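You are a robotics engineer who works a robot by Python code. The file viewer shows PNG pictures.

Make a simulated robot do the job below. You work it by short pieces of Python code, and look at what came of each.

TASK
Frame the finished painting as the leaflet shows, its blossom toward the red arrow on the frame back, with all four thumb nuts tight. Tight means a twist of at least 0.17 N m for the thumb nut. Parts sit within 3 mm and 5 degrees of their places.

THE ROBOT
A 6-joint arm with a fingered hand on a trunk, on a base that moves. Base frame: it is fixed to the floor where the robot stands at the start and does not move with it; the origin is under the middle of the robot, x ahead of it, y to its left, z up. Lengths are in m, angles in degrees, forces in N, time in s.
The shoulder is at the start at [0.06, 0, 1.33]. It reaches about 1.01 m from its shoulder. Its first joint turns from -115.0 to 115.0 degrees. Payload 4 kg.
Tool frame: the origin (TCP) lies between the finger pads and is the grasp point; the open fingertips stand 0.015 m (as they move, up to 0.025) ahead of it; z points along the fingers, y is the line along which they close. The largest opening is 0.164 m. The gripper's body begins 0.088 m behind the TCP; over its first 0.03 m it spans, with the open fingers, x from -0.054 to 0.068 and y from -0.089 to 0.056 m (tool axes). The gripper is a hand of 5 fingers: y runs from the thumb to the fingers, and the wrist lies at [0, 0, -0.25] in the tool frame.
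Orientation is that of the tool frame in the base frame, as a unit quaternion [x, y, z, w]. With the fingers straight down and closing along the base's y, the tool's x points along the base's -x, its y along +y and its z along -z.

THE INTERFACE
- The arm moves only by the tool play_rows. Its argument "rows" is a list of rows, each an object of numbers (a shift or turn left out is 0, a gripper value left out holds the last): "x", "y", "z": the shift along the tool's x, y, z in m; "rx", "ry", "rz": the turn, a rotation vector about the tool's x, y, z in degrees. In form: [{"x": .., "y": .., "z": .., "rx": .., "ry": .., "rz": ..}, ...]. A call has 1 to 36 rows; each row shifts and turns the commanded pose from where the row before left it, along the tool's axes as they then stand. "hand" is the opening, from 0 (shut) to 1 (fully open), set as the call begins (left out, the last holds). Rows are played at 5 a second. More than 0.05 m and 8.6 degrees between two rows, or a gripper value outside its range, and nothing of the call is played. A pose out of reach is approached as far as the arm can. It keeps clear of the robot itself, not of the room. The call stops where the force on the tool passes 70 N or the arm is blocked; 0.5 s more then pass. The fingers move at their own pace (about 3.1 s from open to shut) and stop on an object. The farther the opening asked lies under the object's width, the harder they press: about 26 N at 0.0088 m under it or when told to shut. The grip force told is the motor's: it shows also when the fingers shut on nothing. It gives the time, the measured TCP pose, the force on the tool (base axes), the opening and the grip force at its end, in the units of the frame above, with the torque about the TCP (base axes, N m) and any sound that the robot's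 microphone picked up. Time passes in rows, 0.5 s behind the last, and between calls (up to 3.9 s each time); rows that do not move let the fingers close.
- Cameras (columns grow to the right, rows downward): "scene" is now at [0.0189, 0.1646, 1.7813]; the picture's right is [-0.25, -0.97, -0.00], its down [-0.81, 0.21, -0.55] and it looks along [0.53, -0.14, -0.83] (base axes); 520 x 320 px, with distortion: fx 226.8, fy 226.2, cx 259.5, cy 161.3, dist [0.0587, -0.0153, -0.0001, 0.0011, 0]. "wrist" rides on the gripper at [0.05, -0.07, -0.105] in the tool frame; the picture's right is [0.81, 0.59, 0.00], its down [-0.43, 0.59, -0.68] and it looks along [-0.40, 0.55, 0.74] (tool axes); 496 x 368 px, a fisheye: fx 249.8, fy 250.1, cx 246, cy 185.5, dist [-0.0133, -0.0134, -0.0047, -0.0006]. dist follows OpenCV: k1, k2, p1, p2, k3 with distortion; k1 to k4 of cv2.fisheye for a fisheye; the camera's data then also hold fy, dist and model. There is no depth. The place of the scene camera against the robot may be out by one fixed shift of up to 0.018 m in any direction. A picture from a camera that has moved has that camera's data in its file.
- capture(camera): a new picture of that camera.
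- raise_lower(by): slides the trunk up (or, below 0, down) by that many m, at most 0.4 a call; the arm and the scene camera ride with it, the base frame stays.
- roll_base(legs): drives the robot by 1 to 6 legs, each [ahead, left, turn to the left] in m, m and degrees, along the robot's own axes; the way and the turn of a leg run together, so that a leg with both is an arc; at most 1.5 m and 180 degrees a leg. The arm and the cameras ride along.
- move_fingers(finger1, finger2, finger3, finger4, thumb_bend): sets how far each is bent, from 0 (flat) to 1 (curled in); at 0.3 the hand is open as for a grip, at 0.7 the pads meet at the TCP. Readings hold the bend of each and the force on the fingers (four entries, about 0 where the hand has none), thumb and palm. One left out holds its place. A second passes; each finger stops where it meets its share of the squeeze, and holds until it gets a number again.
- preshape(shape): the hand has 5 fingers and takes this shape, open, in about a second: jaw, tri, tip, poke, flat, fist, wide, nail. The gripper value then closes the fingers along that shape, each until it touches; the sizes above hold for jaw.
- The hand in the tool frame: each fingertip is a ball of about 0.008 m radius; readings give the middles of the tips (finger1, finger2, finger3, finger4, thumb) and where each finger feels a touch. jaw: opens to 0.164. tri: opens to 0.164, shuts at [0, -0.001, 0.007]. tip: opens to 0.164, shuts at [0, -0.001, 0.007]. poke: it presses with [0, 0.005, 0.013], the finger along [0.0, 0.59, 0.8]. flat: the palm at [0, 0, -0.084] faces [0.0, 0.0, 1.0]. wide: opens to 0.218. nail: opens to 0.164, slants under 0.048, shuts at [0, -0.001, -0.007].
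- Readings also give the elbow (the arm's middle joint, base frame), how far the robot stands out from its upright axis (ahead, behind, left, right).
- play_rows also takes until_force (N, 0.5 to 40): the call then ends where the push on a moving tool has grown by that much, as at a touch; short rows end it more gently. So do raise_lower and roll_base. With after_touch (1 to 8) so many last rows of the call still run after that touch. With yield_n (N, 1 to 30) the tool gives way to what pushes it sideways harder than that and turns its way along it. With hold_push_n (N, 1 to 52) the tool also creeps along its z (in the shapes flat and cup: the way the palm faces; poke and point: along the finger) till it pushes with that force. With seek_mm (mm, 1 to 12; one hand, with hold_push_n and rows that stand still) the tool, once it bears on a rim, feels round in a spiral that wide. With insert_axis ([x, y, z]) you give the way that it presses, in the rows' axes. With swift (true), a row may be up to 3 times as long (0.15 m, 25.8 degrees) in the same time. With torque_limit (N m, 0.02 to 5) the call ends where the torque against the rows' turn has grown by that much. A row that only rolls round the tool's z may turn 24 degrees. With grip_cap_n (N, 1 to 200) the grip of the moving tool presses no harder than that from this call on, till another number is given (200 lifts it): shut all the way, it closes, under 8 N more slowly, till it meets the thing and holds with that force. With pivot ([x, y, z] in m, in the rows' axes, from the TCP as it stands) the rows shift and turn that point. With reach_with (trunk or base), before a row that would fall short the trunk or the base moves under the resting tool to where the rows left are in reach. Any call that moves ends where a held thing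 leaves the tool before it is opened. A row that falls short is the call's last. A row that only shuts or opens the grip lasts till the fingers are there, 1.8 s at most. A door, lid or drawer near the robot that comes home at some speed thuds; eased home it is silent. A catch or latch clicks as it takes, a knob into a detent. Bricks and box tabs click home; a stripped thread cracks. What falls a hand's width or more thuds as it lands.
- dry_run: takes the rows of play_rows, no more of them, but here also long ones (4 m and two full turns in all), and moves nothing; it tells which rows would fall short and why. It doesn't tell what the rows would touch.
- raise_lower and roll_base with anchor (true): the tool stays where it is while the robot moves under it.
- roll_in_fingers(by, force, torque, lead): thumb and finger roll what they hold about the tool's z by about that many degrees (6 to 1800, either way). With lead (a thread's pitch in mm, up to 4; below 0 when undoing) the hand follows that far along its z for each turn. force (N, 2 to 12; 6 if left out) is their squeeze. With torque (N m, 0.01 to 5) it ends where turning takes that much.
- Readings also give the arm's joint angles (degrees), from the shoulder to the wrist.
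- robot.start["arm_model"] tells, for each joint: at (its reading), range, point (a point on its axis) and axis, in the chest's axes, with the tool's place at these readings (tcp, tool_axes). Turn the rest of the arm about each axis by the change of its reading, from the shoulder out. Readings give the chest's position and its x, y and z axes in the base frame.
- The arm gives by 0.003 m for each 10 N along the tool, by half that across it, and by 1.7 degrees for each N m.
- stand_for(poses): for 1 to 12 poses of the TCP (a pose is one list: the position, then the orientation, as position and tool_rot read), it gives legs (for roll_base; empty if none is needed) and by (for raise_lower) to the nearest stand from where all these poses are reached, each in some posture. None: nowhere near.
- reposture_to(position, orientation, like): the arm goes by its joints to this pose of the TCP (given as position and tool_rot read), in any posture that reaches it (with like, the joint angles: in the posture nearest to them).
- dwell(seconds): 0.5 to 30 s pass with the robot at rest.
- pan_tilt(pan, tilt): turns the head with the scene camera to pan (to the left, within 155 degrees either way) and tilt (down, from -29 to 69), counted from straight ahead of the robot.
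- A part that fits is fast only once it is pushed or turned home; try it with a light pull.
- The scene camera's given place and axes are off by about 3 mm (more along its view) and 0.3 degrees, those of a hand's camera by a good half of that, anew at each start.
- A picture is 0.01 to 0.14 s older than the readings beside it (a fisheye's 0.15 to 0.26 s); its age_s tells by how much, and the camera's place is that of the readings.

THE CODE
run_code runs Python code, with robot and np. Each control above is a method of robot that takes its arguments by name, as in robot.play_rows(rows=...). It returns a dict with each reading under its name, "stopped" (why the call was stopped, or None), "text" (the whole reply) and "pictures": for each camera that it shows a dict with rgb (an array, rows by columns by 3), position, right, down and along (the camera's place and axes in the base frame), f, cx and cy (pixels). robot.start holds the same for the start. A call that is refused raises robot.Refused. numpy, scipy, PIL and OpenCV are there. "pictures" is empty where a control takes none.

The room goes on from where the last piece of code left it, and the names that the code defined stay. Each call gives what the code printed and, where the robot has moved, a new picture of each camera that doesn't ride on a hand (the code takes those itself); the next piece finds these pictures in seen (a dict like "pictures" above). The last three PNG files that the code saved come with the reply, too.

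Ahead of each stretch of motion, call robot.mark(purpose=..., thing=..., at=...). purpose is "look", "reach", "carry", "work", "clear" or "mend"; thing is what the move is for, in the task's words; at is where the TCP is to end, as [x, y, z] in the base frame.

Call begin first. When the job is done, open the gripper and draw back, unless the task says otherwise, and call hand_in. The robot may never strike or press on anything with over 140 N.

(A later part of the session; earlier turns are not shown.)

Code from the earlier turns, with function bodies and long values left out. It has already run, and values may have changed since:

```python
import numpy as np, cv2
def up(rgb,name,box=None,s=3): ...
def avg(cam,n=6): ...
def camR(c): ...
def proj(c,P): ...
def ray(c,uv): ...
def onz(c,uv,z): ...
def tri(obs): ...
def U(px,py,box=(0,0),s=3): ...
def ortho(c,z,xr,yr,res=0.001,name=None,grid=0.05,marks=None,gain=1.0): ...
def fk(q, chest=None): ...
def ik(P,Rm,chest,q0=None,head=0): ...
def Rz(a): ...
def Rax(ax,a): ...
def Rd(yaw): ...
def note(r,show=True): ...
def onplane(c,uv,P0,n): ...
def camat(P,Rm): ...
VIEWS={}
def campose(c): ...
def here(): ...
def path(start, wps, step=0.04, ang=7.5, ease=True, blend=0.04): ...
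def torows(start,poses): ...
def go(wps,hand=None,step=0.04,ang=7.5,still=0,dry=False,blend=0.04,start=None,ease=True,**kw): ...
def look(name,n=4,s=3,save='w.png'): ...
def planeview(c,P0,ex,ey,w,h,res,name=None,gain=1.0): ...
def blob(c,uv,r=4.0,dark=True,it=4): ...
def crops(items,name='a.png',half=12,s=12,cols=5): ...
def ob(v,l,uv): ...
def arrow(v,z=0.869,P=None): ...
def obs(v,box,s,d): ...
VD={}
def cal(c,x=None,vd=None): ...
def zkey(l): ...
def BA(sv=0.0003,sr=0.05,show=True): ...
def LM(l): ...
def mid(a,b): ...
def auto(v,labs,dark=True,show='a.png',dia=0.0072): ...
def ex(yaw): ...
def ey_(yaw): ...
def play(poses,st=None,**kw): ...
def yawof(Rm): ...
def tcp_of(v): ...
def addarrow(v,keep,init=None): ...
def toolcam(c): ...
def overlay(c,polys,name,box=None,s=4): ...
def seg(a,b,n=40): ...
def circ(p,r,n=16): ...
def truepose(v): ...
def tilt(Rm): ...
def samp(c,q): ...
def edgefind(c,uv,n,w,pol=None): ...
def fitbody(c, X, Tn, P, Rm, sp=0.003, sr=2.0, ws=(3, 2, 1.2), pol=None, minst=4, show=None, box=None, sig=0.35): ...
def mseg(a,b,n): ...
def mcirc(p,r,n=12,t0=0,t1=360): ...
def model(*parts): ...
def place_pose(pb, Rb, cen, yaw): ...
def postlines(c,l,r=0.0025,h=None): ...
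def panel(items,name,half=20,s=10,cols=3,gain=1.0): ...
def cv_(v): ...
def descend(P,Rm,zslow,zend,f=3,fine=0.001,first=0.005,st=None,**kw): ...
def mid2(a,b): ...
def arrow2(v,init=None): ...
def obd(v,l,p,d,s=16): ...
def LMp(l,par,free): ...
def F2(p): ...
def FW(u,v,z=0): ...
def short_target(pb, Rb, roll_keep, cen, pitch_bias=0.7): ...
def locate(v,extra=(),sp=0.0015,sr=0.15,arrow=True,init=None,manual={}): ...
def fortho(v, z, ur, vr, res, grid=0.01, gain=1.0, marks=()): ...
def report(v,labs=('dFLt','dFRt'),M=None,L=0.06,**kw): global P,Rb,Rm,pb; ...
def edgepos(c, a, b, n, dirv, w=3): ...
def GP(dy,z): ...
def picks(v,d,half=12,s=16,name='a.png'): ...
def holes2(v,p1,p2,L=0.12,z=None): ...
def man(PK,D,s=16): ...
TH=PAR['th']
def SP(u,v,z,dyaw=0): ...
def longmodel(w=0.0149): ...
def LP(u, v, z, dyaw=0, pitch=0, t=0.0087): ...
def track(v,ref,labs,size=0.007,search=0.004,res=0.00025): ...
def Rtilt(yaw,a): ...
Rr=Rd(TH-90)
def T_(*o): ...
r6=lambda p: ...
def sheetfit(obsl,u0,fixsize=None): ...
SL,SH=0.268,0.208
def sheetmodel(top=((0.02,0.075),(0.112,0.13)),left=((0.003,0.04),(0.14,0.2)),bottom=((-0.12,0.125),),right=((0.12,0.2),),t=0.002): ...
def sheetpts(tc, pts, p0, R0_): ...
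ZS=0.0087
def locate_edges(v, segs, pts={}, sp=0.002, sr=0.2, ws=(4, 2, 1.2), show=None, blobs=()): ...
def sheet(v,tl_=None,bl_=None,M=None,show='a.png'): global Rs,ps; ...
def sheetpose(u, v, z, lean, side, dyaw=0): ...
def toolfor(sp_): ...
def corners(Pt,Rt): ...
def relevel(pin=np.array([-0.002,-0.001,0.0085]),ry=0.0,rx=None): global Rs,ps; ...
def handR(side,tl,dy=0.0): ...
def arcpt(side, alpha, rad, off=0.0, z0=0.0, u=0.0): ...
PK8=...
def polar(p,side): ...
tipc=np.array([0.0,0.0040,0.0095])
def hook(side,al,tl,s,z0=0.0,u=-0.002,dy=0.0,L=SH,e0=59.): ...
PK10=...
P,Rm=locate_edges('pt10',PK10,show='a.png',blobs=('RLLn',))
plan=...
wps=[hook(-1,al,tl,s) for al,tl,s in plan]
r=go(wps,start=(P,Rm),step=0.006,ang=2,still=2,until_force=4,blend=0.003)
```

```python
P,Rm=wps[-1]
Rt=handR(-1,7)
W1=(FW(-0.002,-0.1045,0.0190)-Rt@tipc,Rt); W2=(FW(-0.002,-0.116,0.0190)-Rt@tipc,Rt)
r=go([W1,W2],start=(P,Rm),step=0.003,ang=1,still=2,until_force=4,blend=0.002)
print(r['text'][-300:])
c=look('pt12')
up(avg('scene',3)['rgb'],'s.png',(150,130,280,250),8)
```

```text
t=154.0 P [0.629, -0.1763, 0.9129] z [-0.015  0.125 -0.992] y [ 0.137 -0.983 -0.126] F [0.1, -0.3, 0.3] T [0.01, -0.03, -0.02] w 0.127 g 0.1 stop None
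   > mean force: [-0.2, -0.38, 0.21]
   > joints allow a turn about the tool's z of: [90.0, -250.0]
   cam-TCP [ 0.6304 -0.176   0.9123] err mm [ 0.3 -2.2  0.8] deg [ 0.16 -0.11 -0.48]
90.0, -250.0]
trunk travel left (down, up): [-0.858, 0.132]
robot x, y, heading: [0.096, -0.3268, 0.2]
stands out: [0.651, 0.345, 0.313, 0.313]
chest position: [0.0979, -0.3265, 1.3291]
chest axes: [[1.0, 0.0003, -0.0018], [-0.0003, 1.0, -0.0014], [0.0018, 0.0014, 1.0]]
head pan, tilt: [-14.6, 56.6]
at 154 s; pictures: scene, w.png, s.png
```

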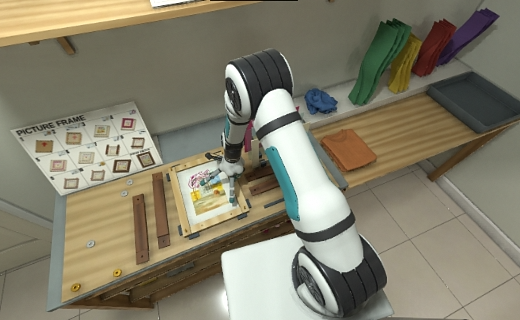

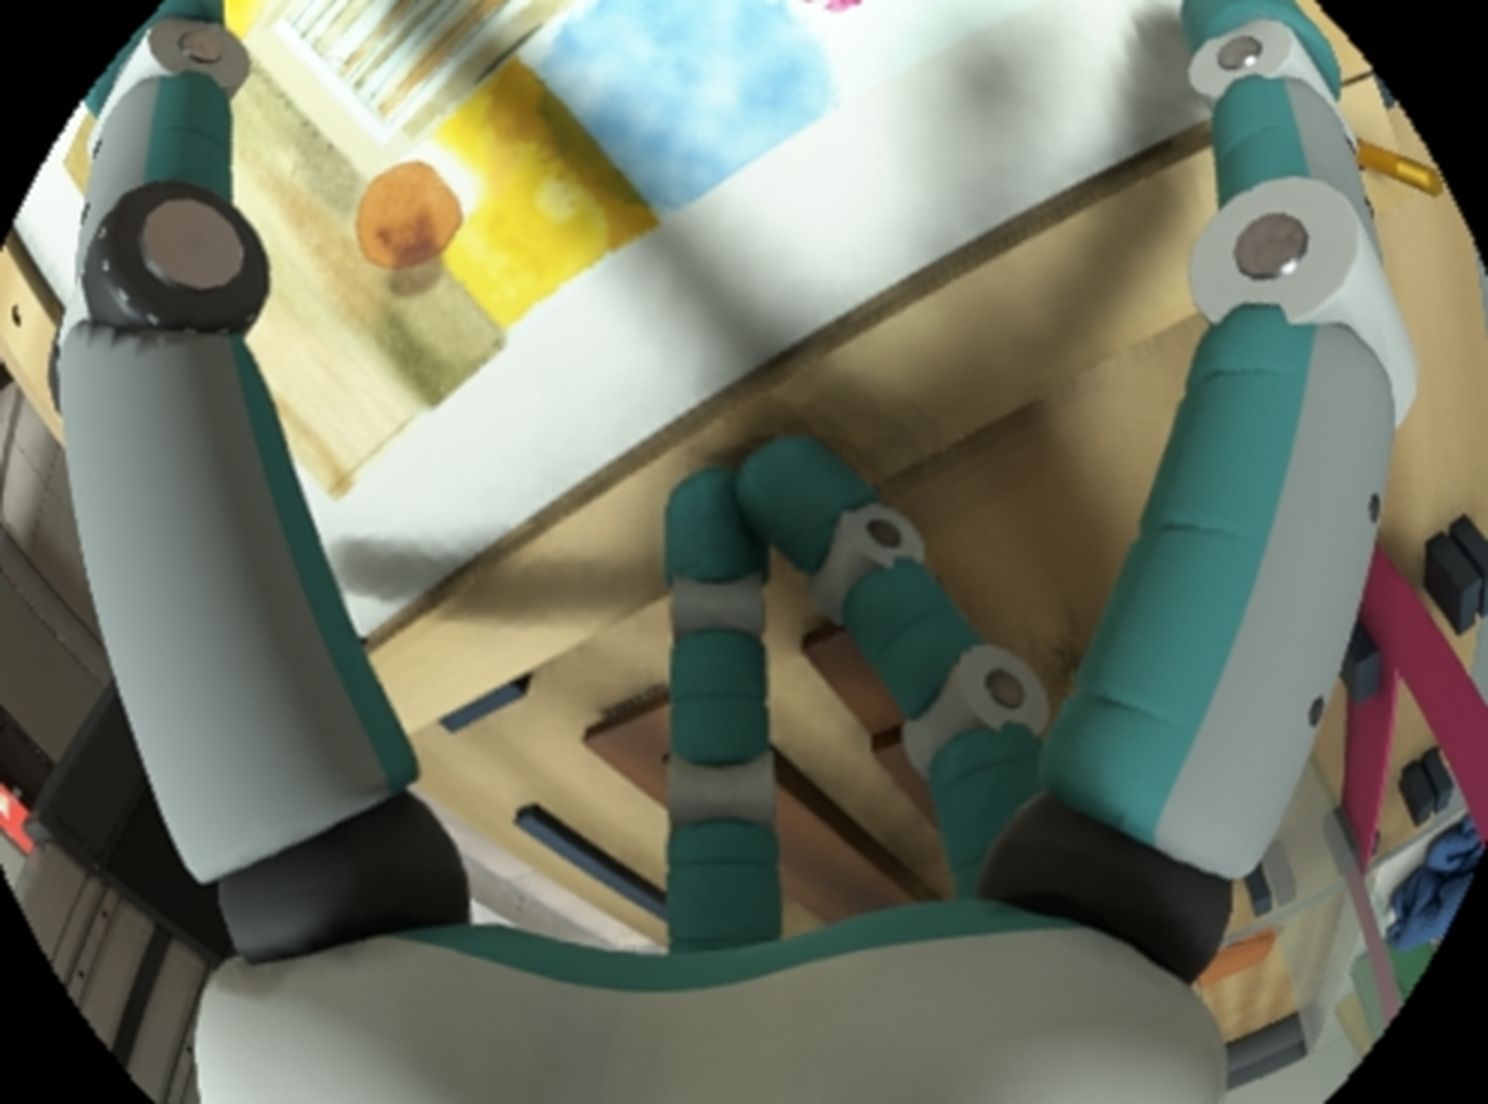

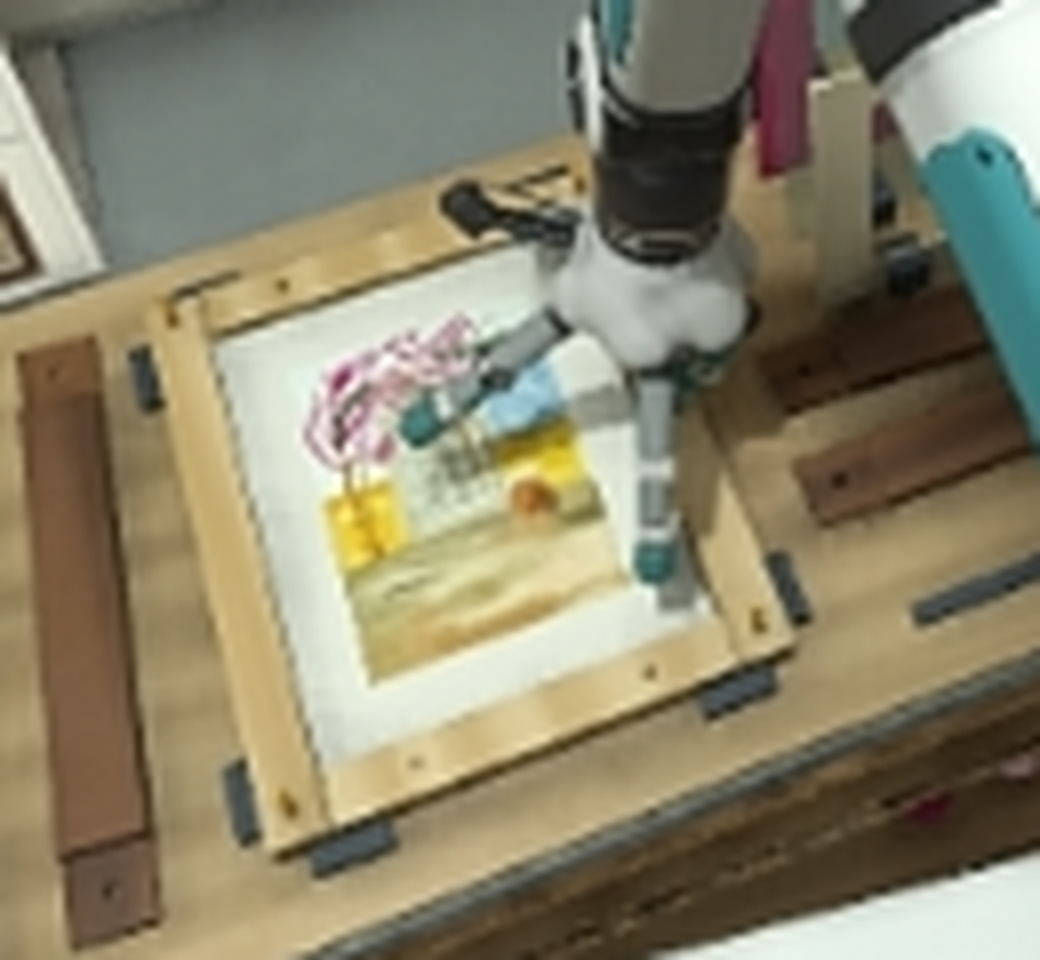

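```python
print(list(VIEWS.keys()))
for k in VIEWS:
    c=VIEWS[k]; print(k,F2(c['position']).round(3),c['rgb'].shape,end=' | ')
print(Rr, np.allclose(Rr,Rd(TH-90)))
```

```text
['W0', 'W1', 'f0', 'leaf', 'L1a', 'S0', 'S1', 'S2', 'S3', 'L1b', 'L1c', 'L1d', 'L1e', 'L1f_', 'L1g', 'L1h', 'L1i', 'L1j', 'L1k', 'Sa1', 'Sa2', 'Sa3', 'Sa4', 'Sa5', 'Sa6', 'Sa7', 'Sa8', 'Sa9', 'Sa10', 'Sa11', 'Sa12', 'Sa13', 'Sa14', 'Sb1', 'Sb2', 'Sb3', 'Sb4', 'Sb5', 'L2a', 'L2b', 'L2c', 'L2d', 'L2e', 'L2f_', 'pk1', 'S4', 'rk1', 'pt1', 'pt2', 'pt3', 'pt4', 'pt5', 'pt5b', 'pt6', 'pt7', 'pt8', 'pt9', 'pt10', 'pt11', 'pt12']
W0 [-0.379 -0.31   0.363] (368, 496, 3) | W1 [-0.329 -0.351  0.363] (368, 496, 3) | f0 [-0.17  -0.102  0.241] (368, 496, 3) | leaf [-0.024  0.369  0.266] (368, 496, 3) | L1a [-0.045  0.439  0.221] (368, 496, 3) | S0 [-0.558  0.309  0.899] (320, 520, 3) | S1 [-0.508  0.269  0.899] (320, 520, 3) | S2 [-0.507  0.271  0.899] (320, 520, 3) | S3 [-0.506  0.274  0.898] (320, 520, 3) | L1b [-0.036  0.433  0.139] (368, 496, 3) | L1c [-0.048  0.438  0.108] (368, 496, 3) | L1d [-0.047  0.438  0.108] (368, 496, 3) | L1e [-0.06   0.05   0.188] (368, 496, 3) | L1f_ [-0.062  0.051  0.159] (368, 496, 3) | L1g [-0.062  0.051  0.159] (368, 496, 3) | L1h [-0.06   0.053  0.157] (368, 496, 3) | L1i [-0.061  0.054  0.149] (368, 496, 3) | L1j [-0.062  0.054  0.139] (368, 496, 3) | L1k [-0.062  0.053  0.12 ] (368, 496, 3) | Sa1 [0.054 0.383 0.132] (368, 496, 3) | Sa2 [0.053 0.384 0.108] (368, 496, 3) | Sa3 [0.054 0.384 0.107] (368, 496, 3) | Sa4 [0.083 0.043 0.136] (368, 496, 3) | Sa5 [0.083 0.043 0.136] (368, 496, 3) | Sa6 [0.083 0.043 0.136] (368, 496, 3) | Sa7 [0.063 0.047 0.117] (368, 496, 3) | Sa8 [0.061 0.047 0.11 ] (368, 496, 3) | Sa9 [0.061 0.046 0.109] (368, 496, 3) | Sa10 [0.061 0.046 0.109]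 (368, 496, 3) | Sa11 [0.062 0.045 0.111] (368, 496, 3) | Sa12 [0.06  0.049 0.11 ] (368, 496, 3) | Sa13 [0.058 0.045 0.106] (368, 496, 3) | Sa14 [0.054 0.044 0.189] (368, 496, 3) | Sb1 [-0.098  0.285  0.133] (368, 496, 3) | Sb2 [-0.097  0.281  0.108] (368, 496, 3) | Sb3 [-0.097  0.281  0.107] (368, 496, 3) | Sb4 [-0.216  0.044  0.143] (368, 496, 3) | Sb5 [-0.216  0.047  0.12 ] (368, 496, 3) | L2a [-0.043  0.333  0.133] (368, 496, 3) | L2b [-0.041  0.336  0.106] (368, 496, 3) | L2c [-0.061 -0.189  0.181] (368, 496, 3) | L2d [-0.066 -0.187  0.156] (368, 496, 3) | L2e [-0.065 -0.188  0.143] (368, 496, 3) | L2f_ [-0.065 -0.188  0.118] (368, 496, 3) | pk1 [-0.083 -0.156  0.305] (368, 496, 3) | S4 [-0.508 -0.028  0.899] (320, 520, 3) | rk1 [-0.011 -0.312  0.36 ] (368, 496, 3) | pt1 [ 0.113 -0.308  0.328] (368, 496, 3) | pt2 [ 0.112 -0.313  0.296] (368, 496, 3) | pt3 [ 0.112 -0.312  0.351] (368, 496, 3) | pt4 [0.043 0.142 0.356] (368, 496, 3) | pt5 [0.045 0.099 0.33 ] (368, 496, 3) | pt5b [0.045 0.099 0.33 ] (368, 496, 3) | pt6 [0.047 0.104 0.318] (368, 496, 3) | pt7 [0.042 0.117 0.321] (368, 496, 3) | pt8 [0.041 0.038 0.31 ] (368, 496, 3) | pt9 [0.042 0.039 0.309] (368, 496, 3) | pt10 [ 0.047 -0.019  0.259] (368, 496, 3) | pt11 [ 0.048 -0.047  0.146] (368, 496, 3) | pt12 [ 0.048 -0.059  0.143] (368, 496, 3) | [[-0.1435  0.9896  0.    ]
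 [ 0.9896  0.1435  0.    ]
 [ 0.      0.     -1.    ]] True
at 154 s; pictures: none, as the robot has not moved
```

```python
up(VIEWS['rk1']['rgb'],'a.png',None,3); up(VIEWS['pk1']['rgb'],'b.png',None,3); up(VIEWS['S0']['rgb'],'c.png',(120,40,400,240),5)
```

```text
at 154 s; pictures: a.png, b.png, c.png
```

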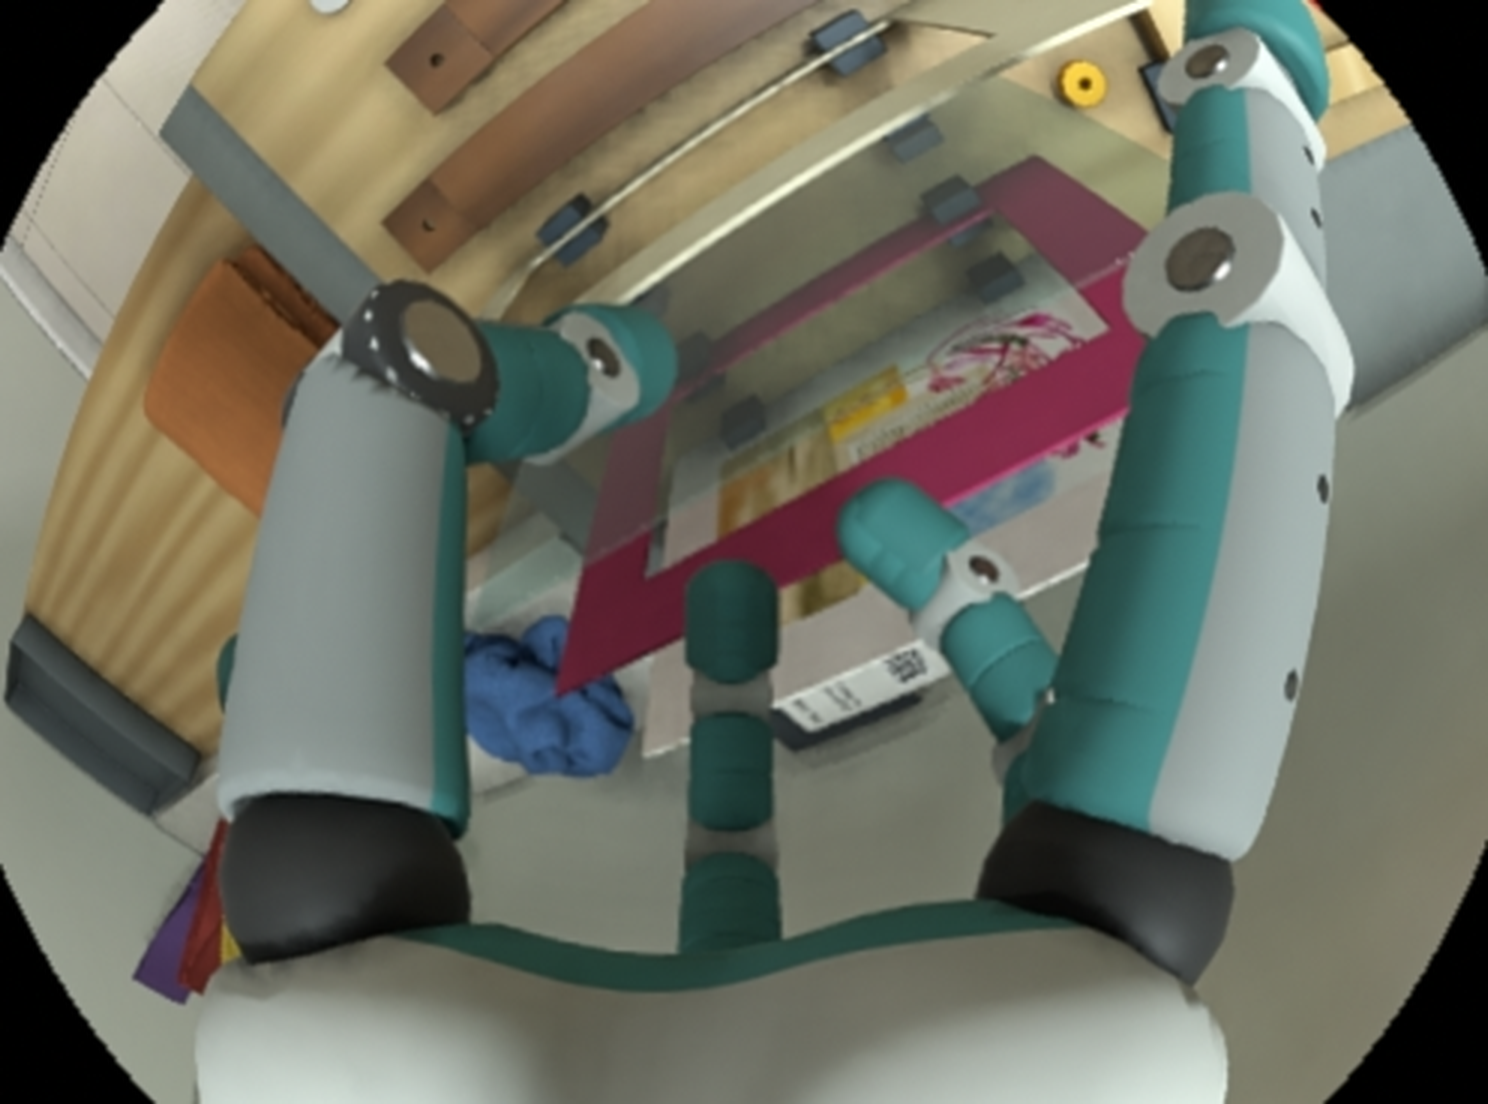

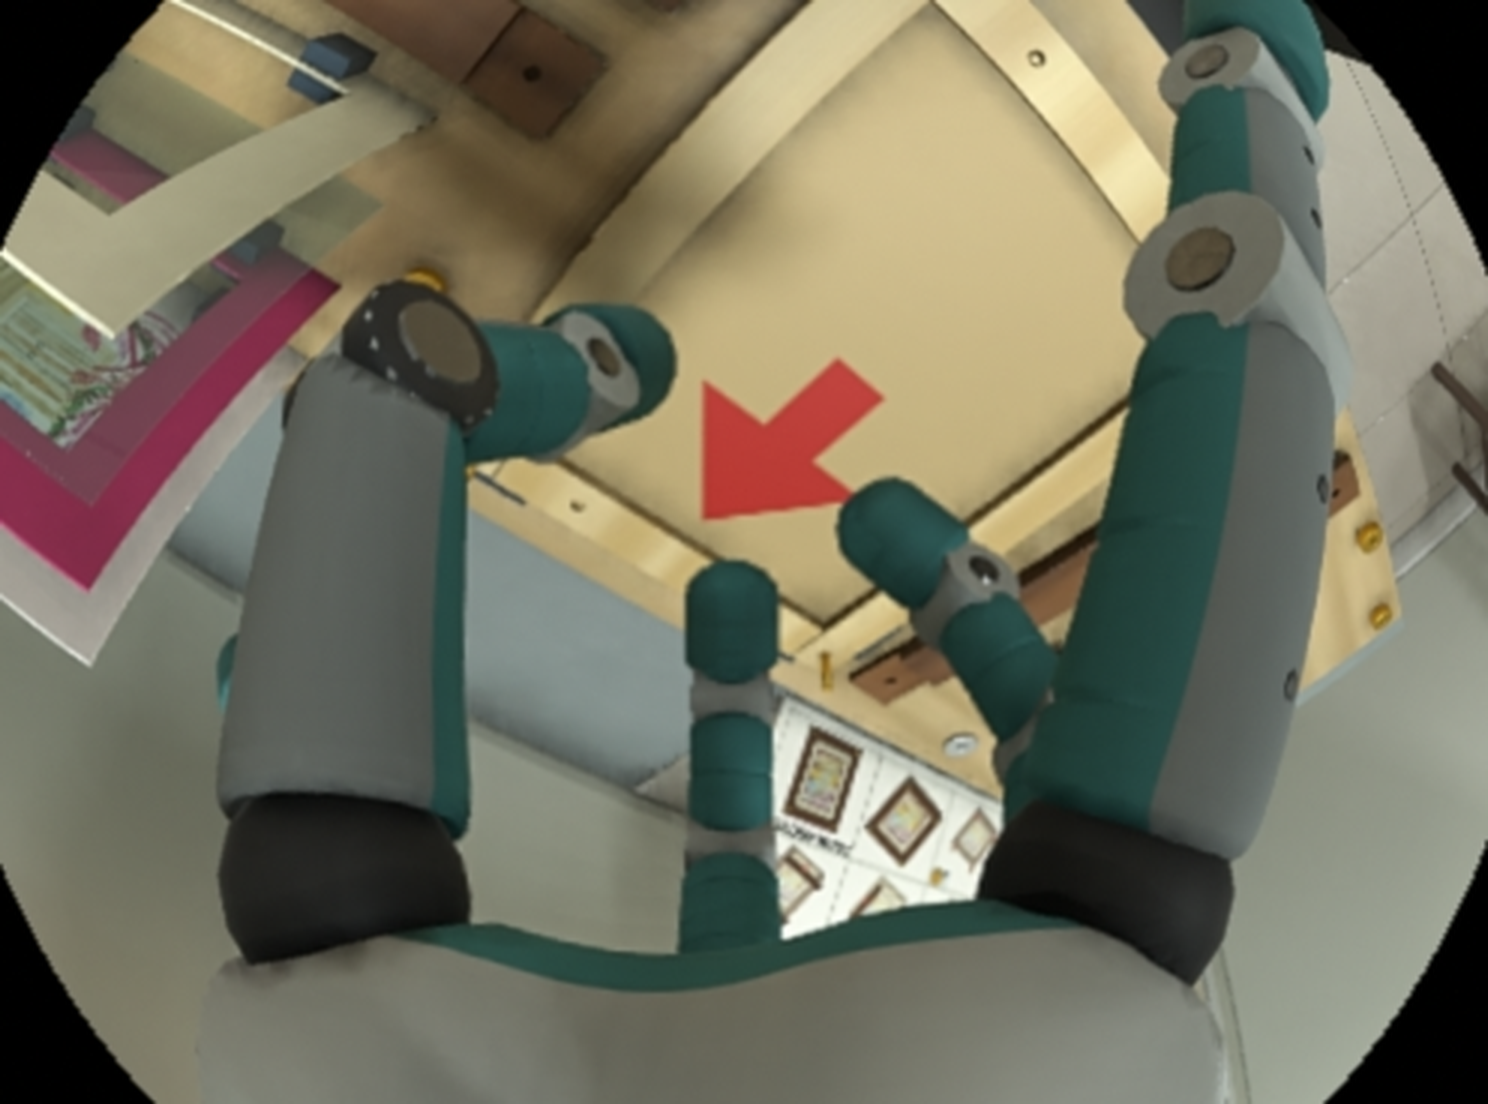

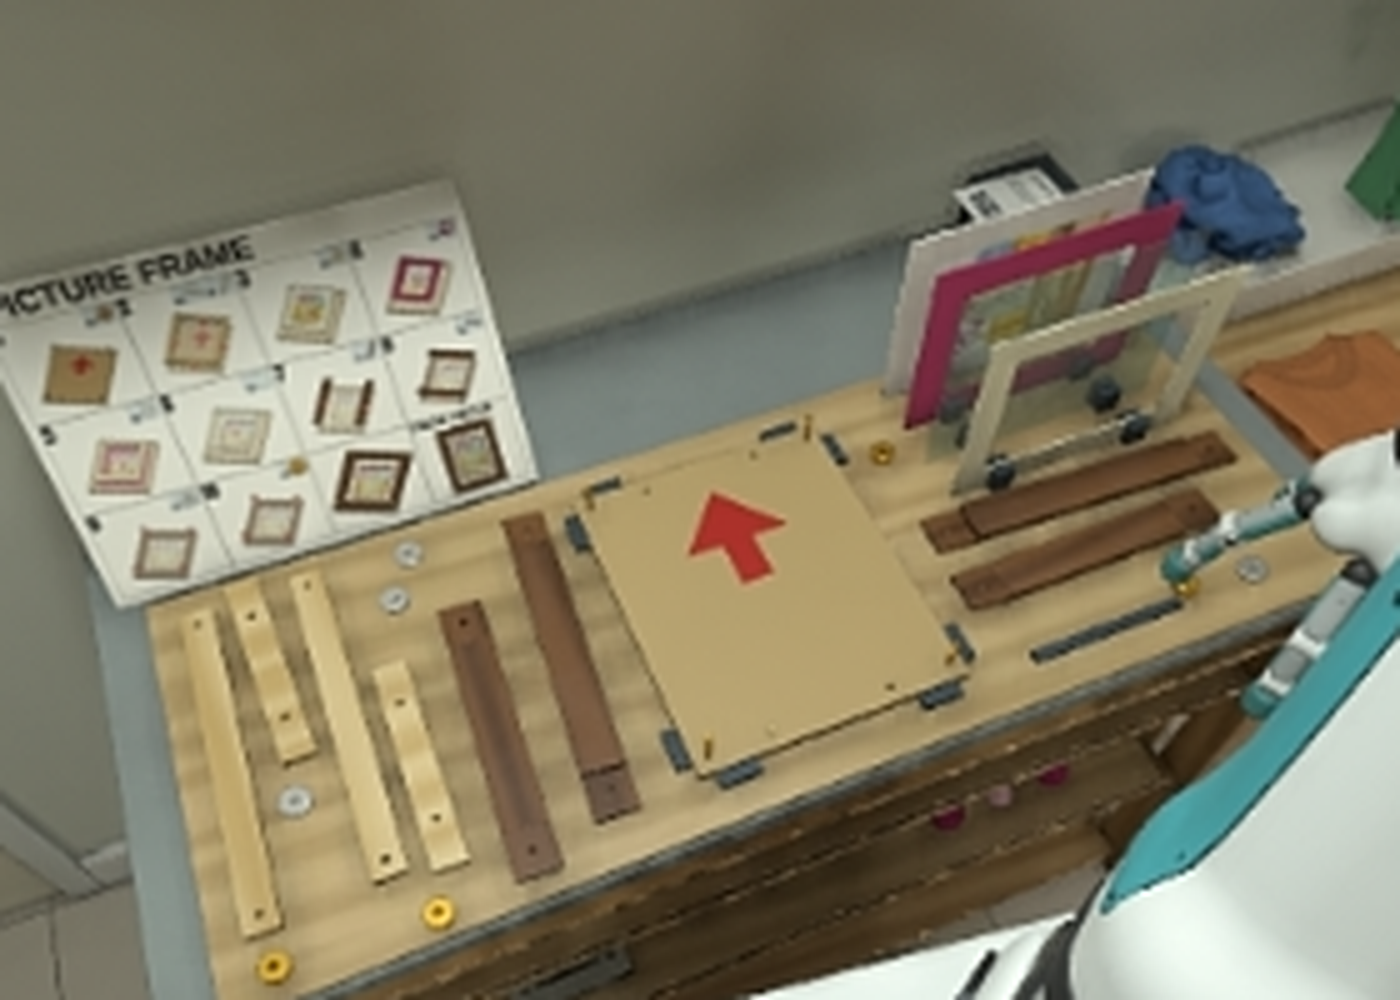

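```python
cc=cv_('rk1'); eu=FW(1,0,0)-FW(0,0,0)
def onu(cc,uv,u):
    d=ray(cc,uv); d=np.ravel(d); t=(FW(u,0,0)-cc['position'])@eu/(d@eu); return F2(cc['position']+t*d)
for n,p in {'out b+':(1034,155),'out t-':(556,696),'win b+':(996,207),'win t+':(1109,327),'win t-':(645,578),'win b-':(672,405)}.items():
    print(n,(onu(cc,U(*p),0.131)*1e3).round(1))
print(VIEWS['pt1']['read'],F2(truepose('pt1')[0]),F2(truepose('pt2')[0]),F2(truepose('pt3')[0]),VD.get('pt1'),VD.get('pt2'),VD.get('rk1'))
up(VIEWS['pt1']['rgb'],'a.png',None,3); up(VIEWS['pt2']['rgb'],'b.png',None,3)
```

```text
out b+ [ 131.  -229.2   -6.7]
out t- [ 131.  -493.1  198.3]
win b+ [ 131.  -266.    30.5]
win t+ [ 131.  -267.2  159.4]
win t- [ 131.  -453.7  159.3]
win b- [ 131.  -452.2   35.4]
(array([ 0.8465, -0.3921,  1.1032]), array([ 0.654,  0.756, -0.004, -0.003])) [ 0.1824 -0.3584  0.2225] [ 0.1821 -0.3635  0.1913] [ 0.1824 -0.3621  0.2463] None None [ 0.003   0.0011  0.0008  0.0015 -0.0022 -0.0003]
at 154 s; pictures: a.png, b.png
```

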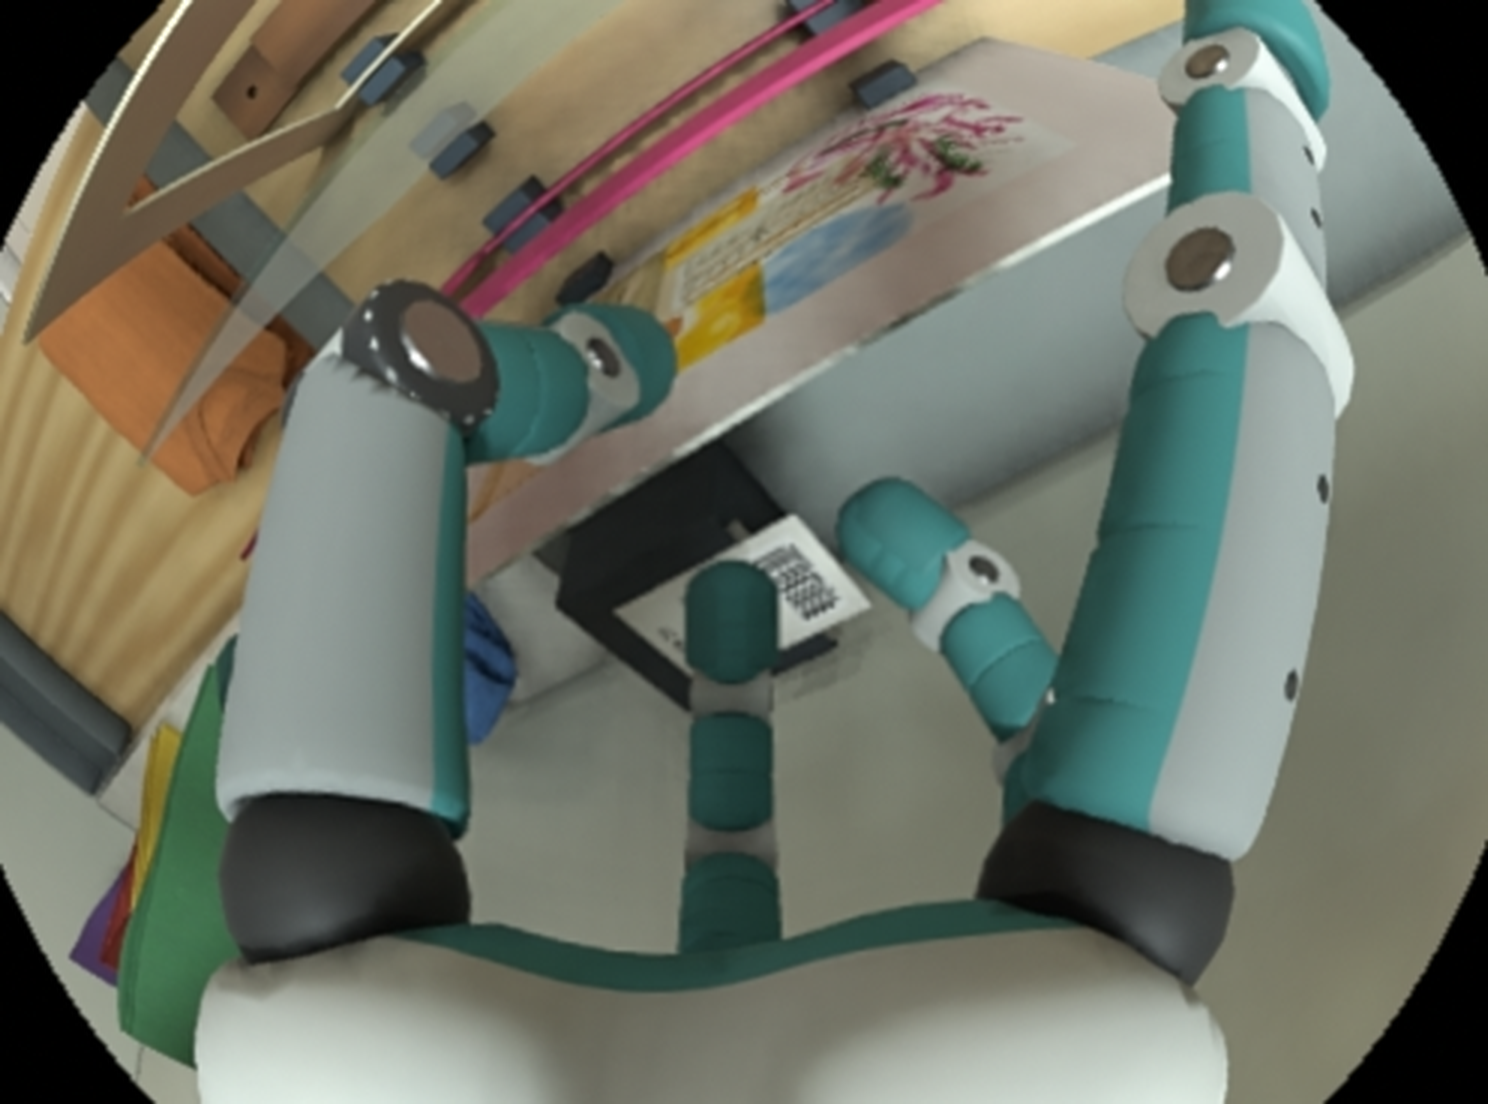

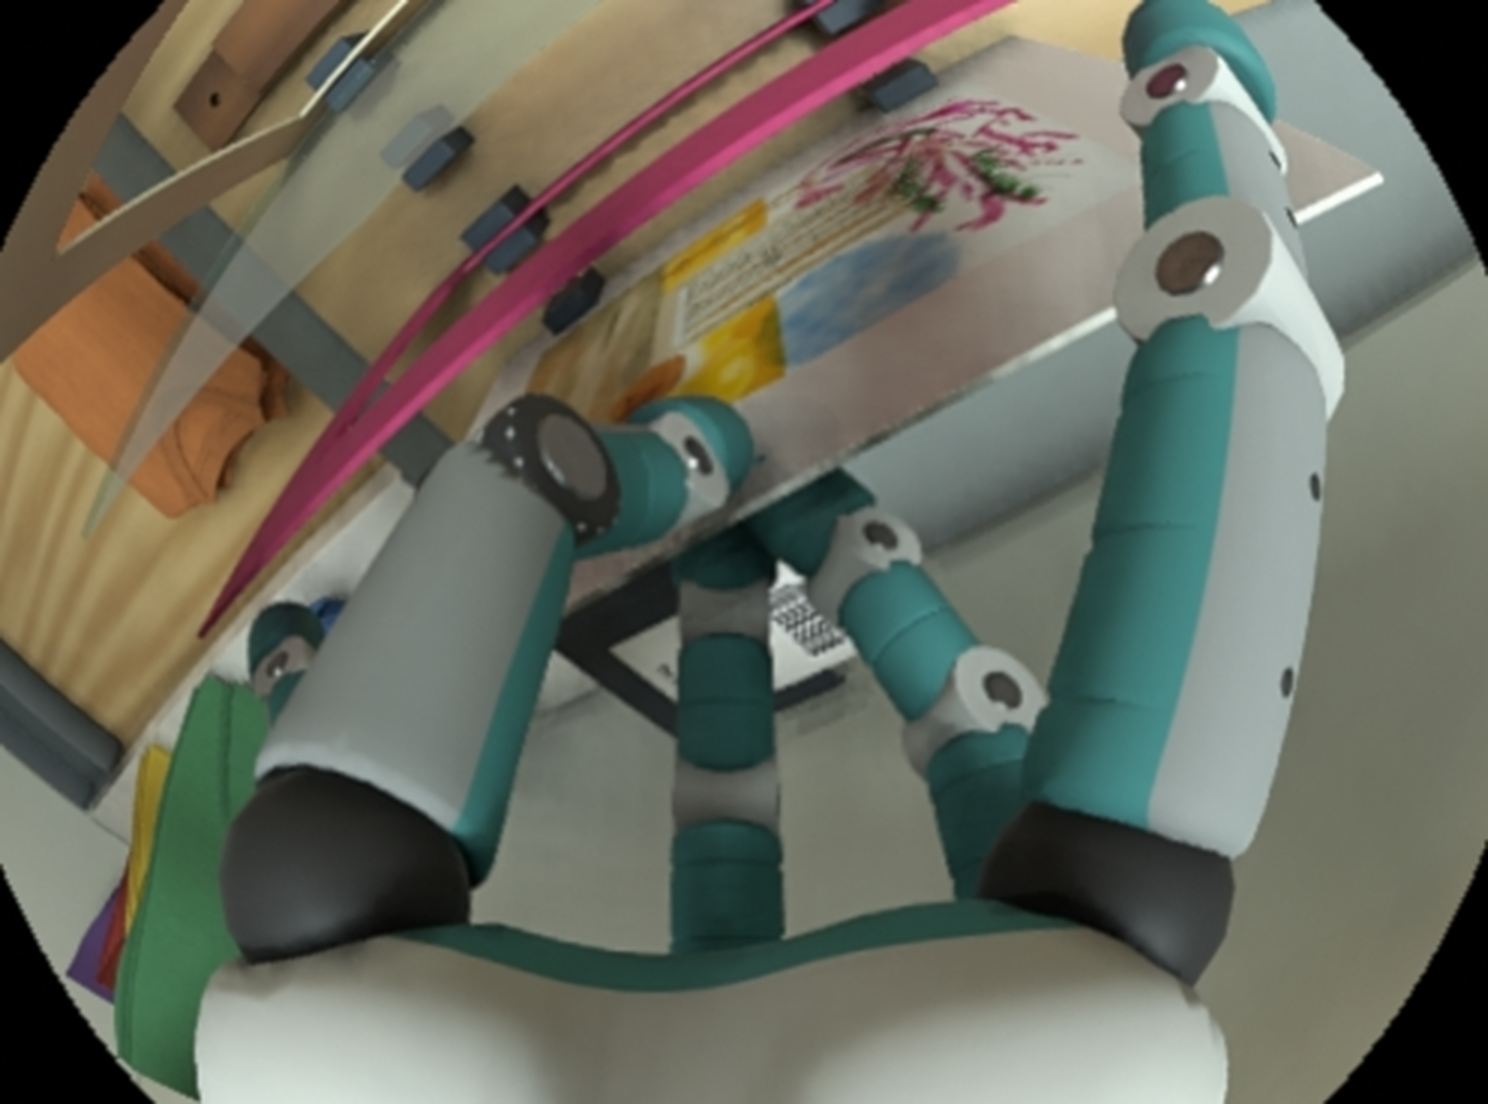

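```python
G=FW(0.132,-0.3585,0.222)
robot.mark(purpose='reach',thing='magenta mat',at=[float(x) for x in FW(0.132,-0.3585,0.192)])
w1=(FW(0.0,-0.115,0.09),handR(-1,4)); w2=(FW(0.02,-0.125,0.225),Rd(TH-160)); w3=(FW(0.10,-0.28,0.245),Rd(TH-110))
go([w1,w2,w3,(G,Rr)],dry=True,step=0.035,ang=7)
r=go([w1,w2,w3,(G,Rr)],hand=0.26,step=0.035,ang=7,still=2)
print(r['bend'],r['fingertips'])
c=look('mg1')
```

```text
18 rows every row is in reach
fingertips at the last pose, as now bent (base frame): [[0.746, -0.293, 1.114], [0.802, -0.389, 1.097], [0.803, -0.403, 1.094], [0.778, -0.511, 1.115], [0.674, -0.415, 1.122]]
t=158.2 P [0.7987, -0.3969, 1.1037] z [-0.004  0.001 -1.   ] y [ 0.989  0.145 -0.004] F [0.5, 0.5, -0.4] T [-0.01, 0.01, -0.01] w 0.0423 g 0.2 stop None
   > mean force: [-0.1, -0.28, 0.09]
   > joints allow a turn about the tool's z of: [180.0, -150.0]
   cam-TCP [ 0.7977 -0.3955  1.1037] err mm [-0.3  1.9 -0.9] deg [ 0.04  0.13 -0.05]
[0.0, 0.6, 0.6, 0.0, 0.59] [[0.1121, -0.0359, -0.0099], [0.0172, 0.023, 0.0069], [-0.0175, 0.0224, 0.0073], [-0.1122, -0.037, -0.0102], [0.0, -0.0289, 0.0063]]
at 158 s; pictures: scene, w.png
```

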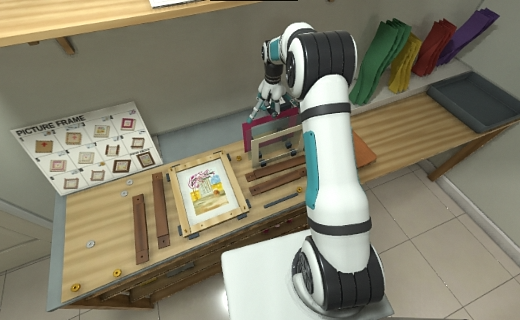

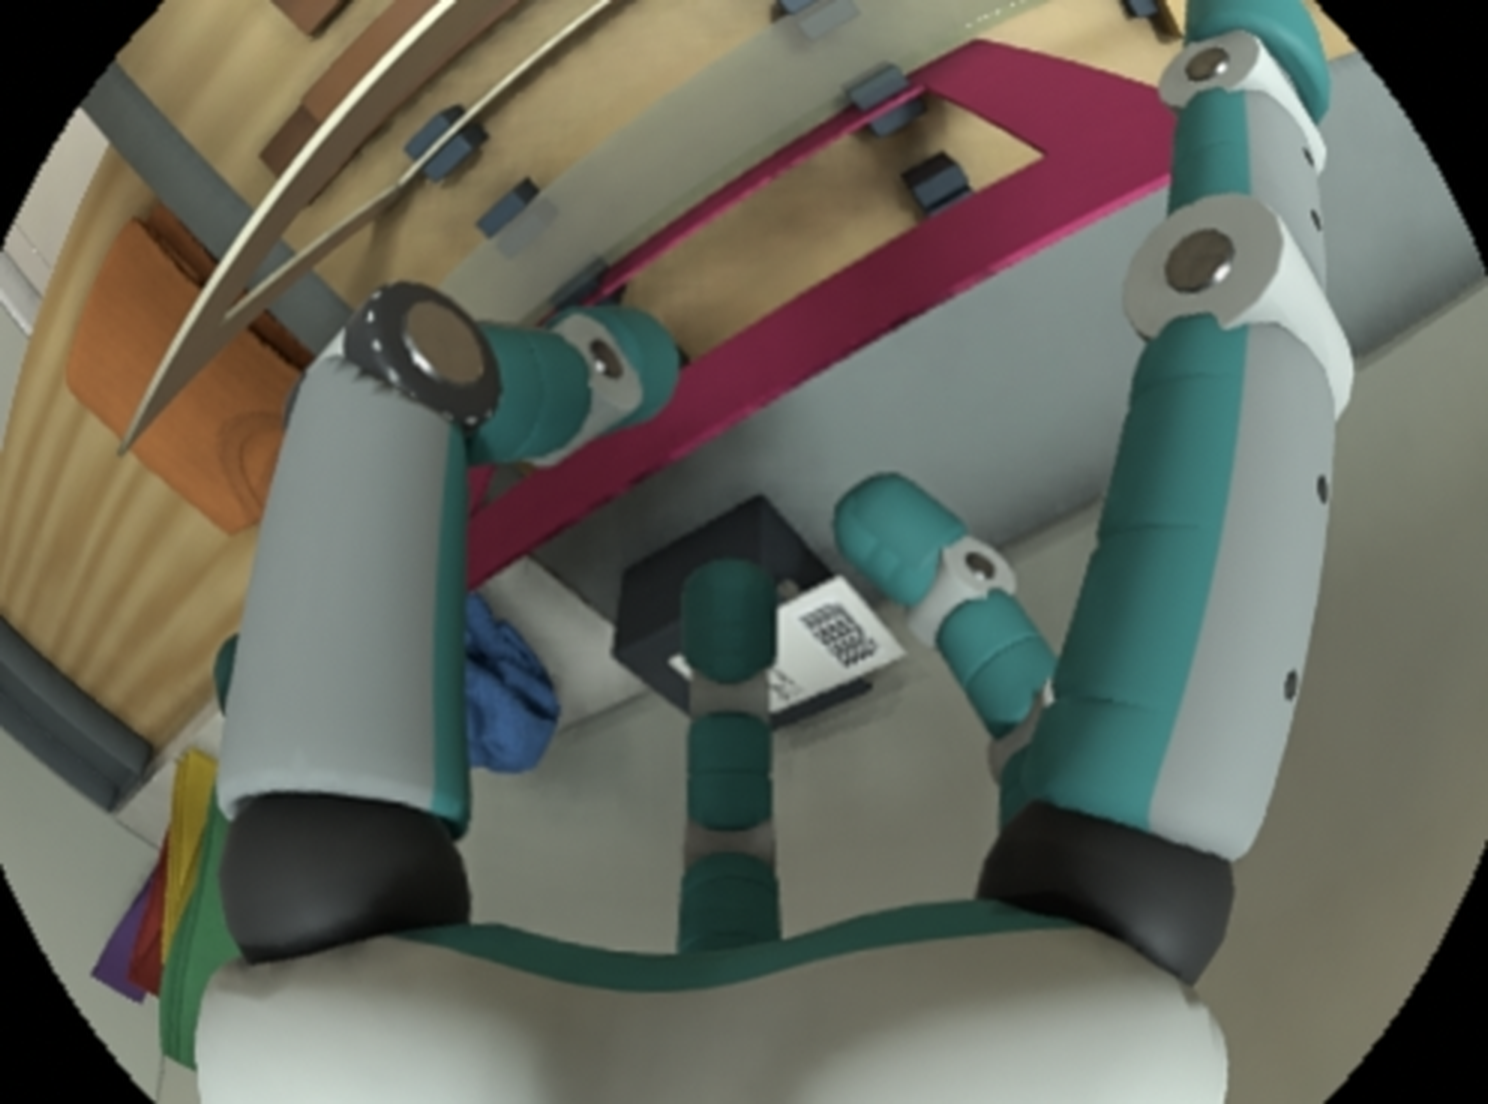

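```python
Gd=FW(0.132,-0.3595,0.192)
r=go([(Gd,Rr)],step=0.006,until_force=3)
if r['stopped'] is None:
    r=note(robot.play_rows(rows=[dict(x=0.0)]*5,hand=0.0,grip_cap_n=9)); print(r['bend'],r['fingertips'],r['finger forces'])
c=look('mg2')
```

```text
t=160.2 P [0.7975, -0.4002, 1.0745] z [ 0.002 -0.001 -1.   ] y [0.988 0.152 0.001] F [-0.8, 0.2, 0.4] T [0.0, 0.01, 0.04] w 0.0423 g 0.0 stop None
   > joints allow a turn about the tool's z of: [180.0, -150.0]
   cam-TCP [ 0.7991 -0.3988  1.0761] err mm [ 1.  -0.4  1.5] deg [-0.11 -0.26  0.43]
t=163.1 P [0.7977, -0.4004, 1.0743] z [ 0.002 -0.001 -1.   ] y [0.989 0.15  0.001] F [1.2, 0.4, 0.4] T [0.0, 0.0, 0.0] w 0.0003 g 8.8 stop None
   > mean force: [-0.07, 0.13, 0.02]
   > touch: [-, -, [-0.003, 0.002, 0.0091], -, [-0.0001, -0.0028, 0.0055]]
   > joints allow a turn about the tool's z of: [180.0, -150.0]
[0.19, 0.69, 0.69, 0.18, 0.69] [[0.0981, -0.0319, 0.0009], [0.0058, 0.005, 0.0085], [-0.0059, 0.0041, 0.0088], [-0.098, -0.0319, 0.0014], [0.0, -0.0081, 0.0062]] [0.1, 0.0, 9.3, 0.1, 8.1, 0.0]
at 163 s; pictures: scene, w.png
```

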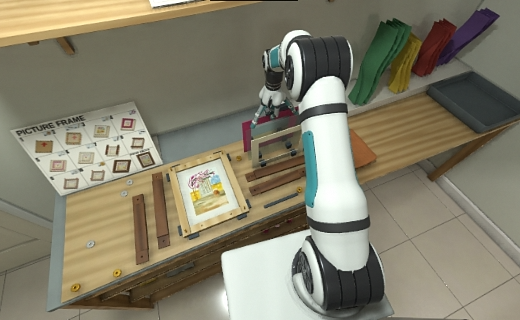

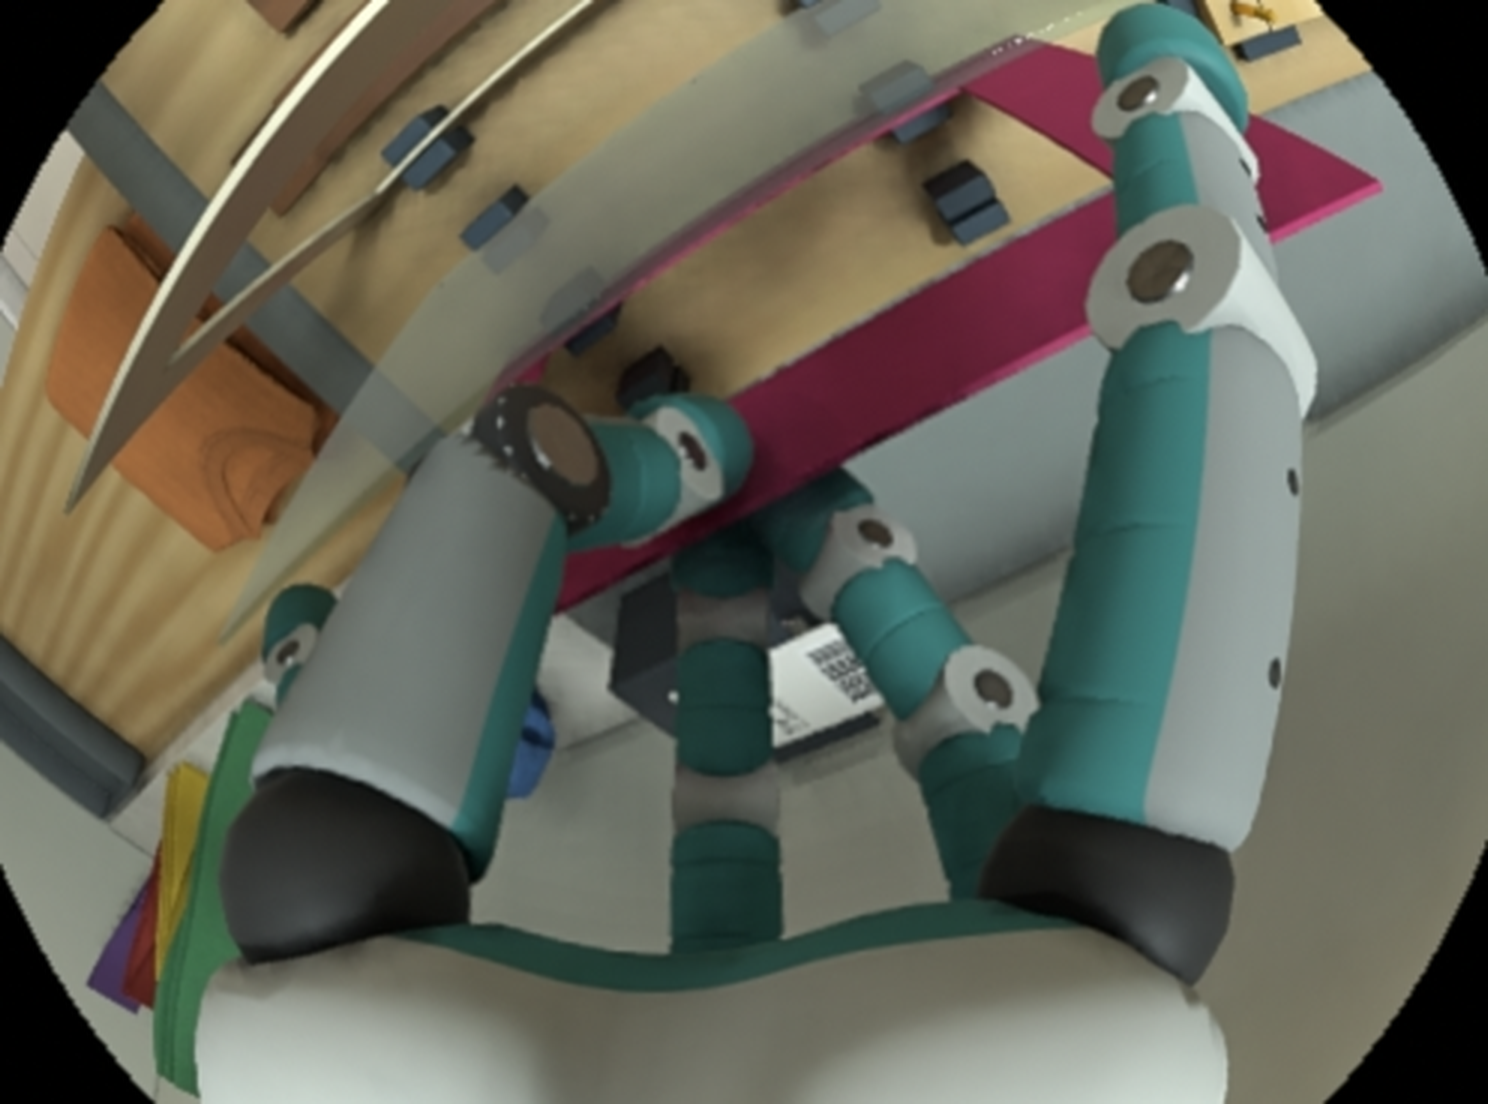

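```python
robot.mark(purpose='carry',thing='magenta mat into the frame',at=[float(x) for x in FW(-0.002,-0.0985,0.031)])
Gu=FW(0.132,-0.3595,0.250)
r=go([(Gu,Rr)],step=0.007,until_force=4,still=2)
print(r['bend'],r['fingertips'],r['finger forces'])
c=look('mg3')
```

```text
t=166.3 P [0.7968, -0.3993, 1.1316] z [ 0.002 -0.001 -1.   ] y [0.99  0.141 0.001] F [-0.8, -0.4, -0.1] T [0.01, -0.03, -0.02] w 0.0003 g 8.8 stop None
   > mean force: [0.02, 0.0, -0.35]
   > touch: [-, -, [-0.0019, 0.0012, 0.0078], -, [0.0, -0.0034, 0.0057]]
   > joints allow a turn about the tool's z of: [180.0, -150.0]
   cam-TCP [ 0.7994 -0.3981  1.1327] err mm [1.3 0.3 0.1] deg [-0.17 -0.01 -0.27]
[0.27, 0.69, 0.69, 0.21, 0.69] [[0.0885, -0.0287, 0.0049], [0.0058, 0.005, 0.0085], [-0.0056, 0.0049, 0.0083], [-0.0962, -0.0326, 0.0025], [0.0, -0.0081, 0.0062]] [0.1, 0.0, 8.8, 0.0, 8.5, 0.0]
at 166 s; pictures: scene, w.png
```

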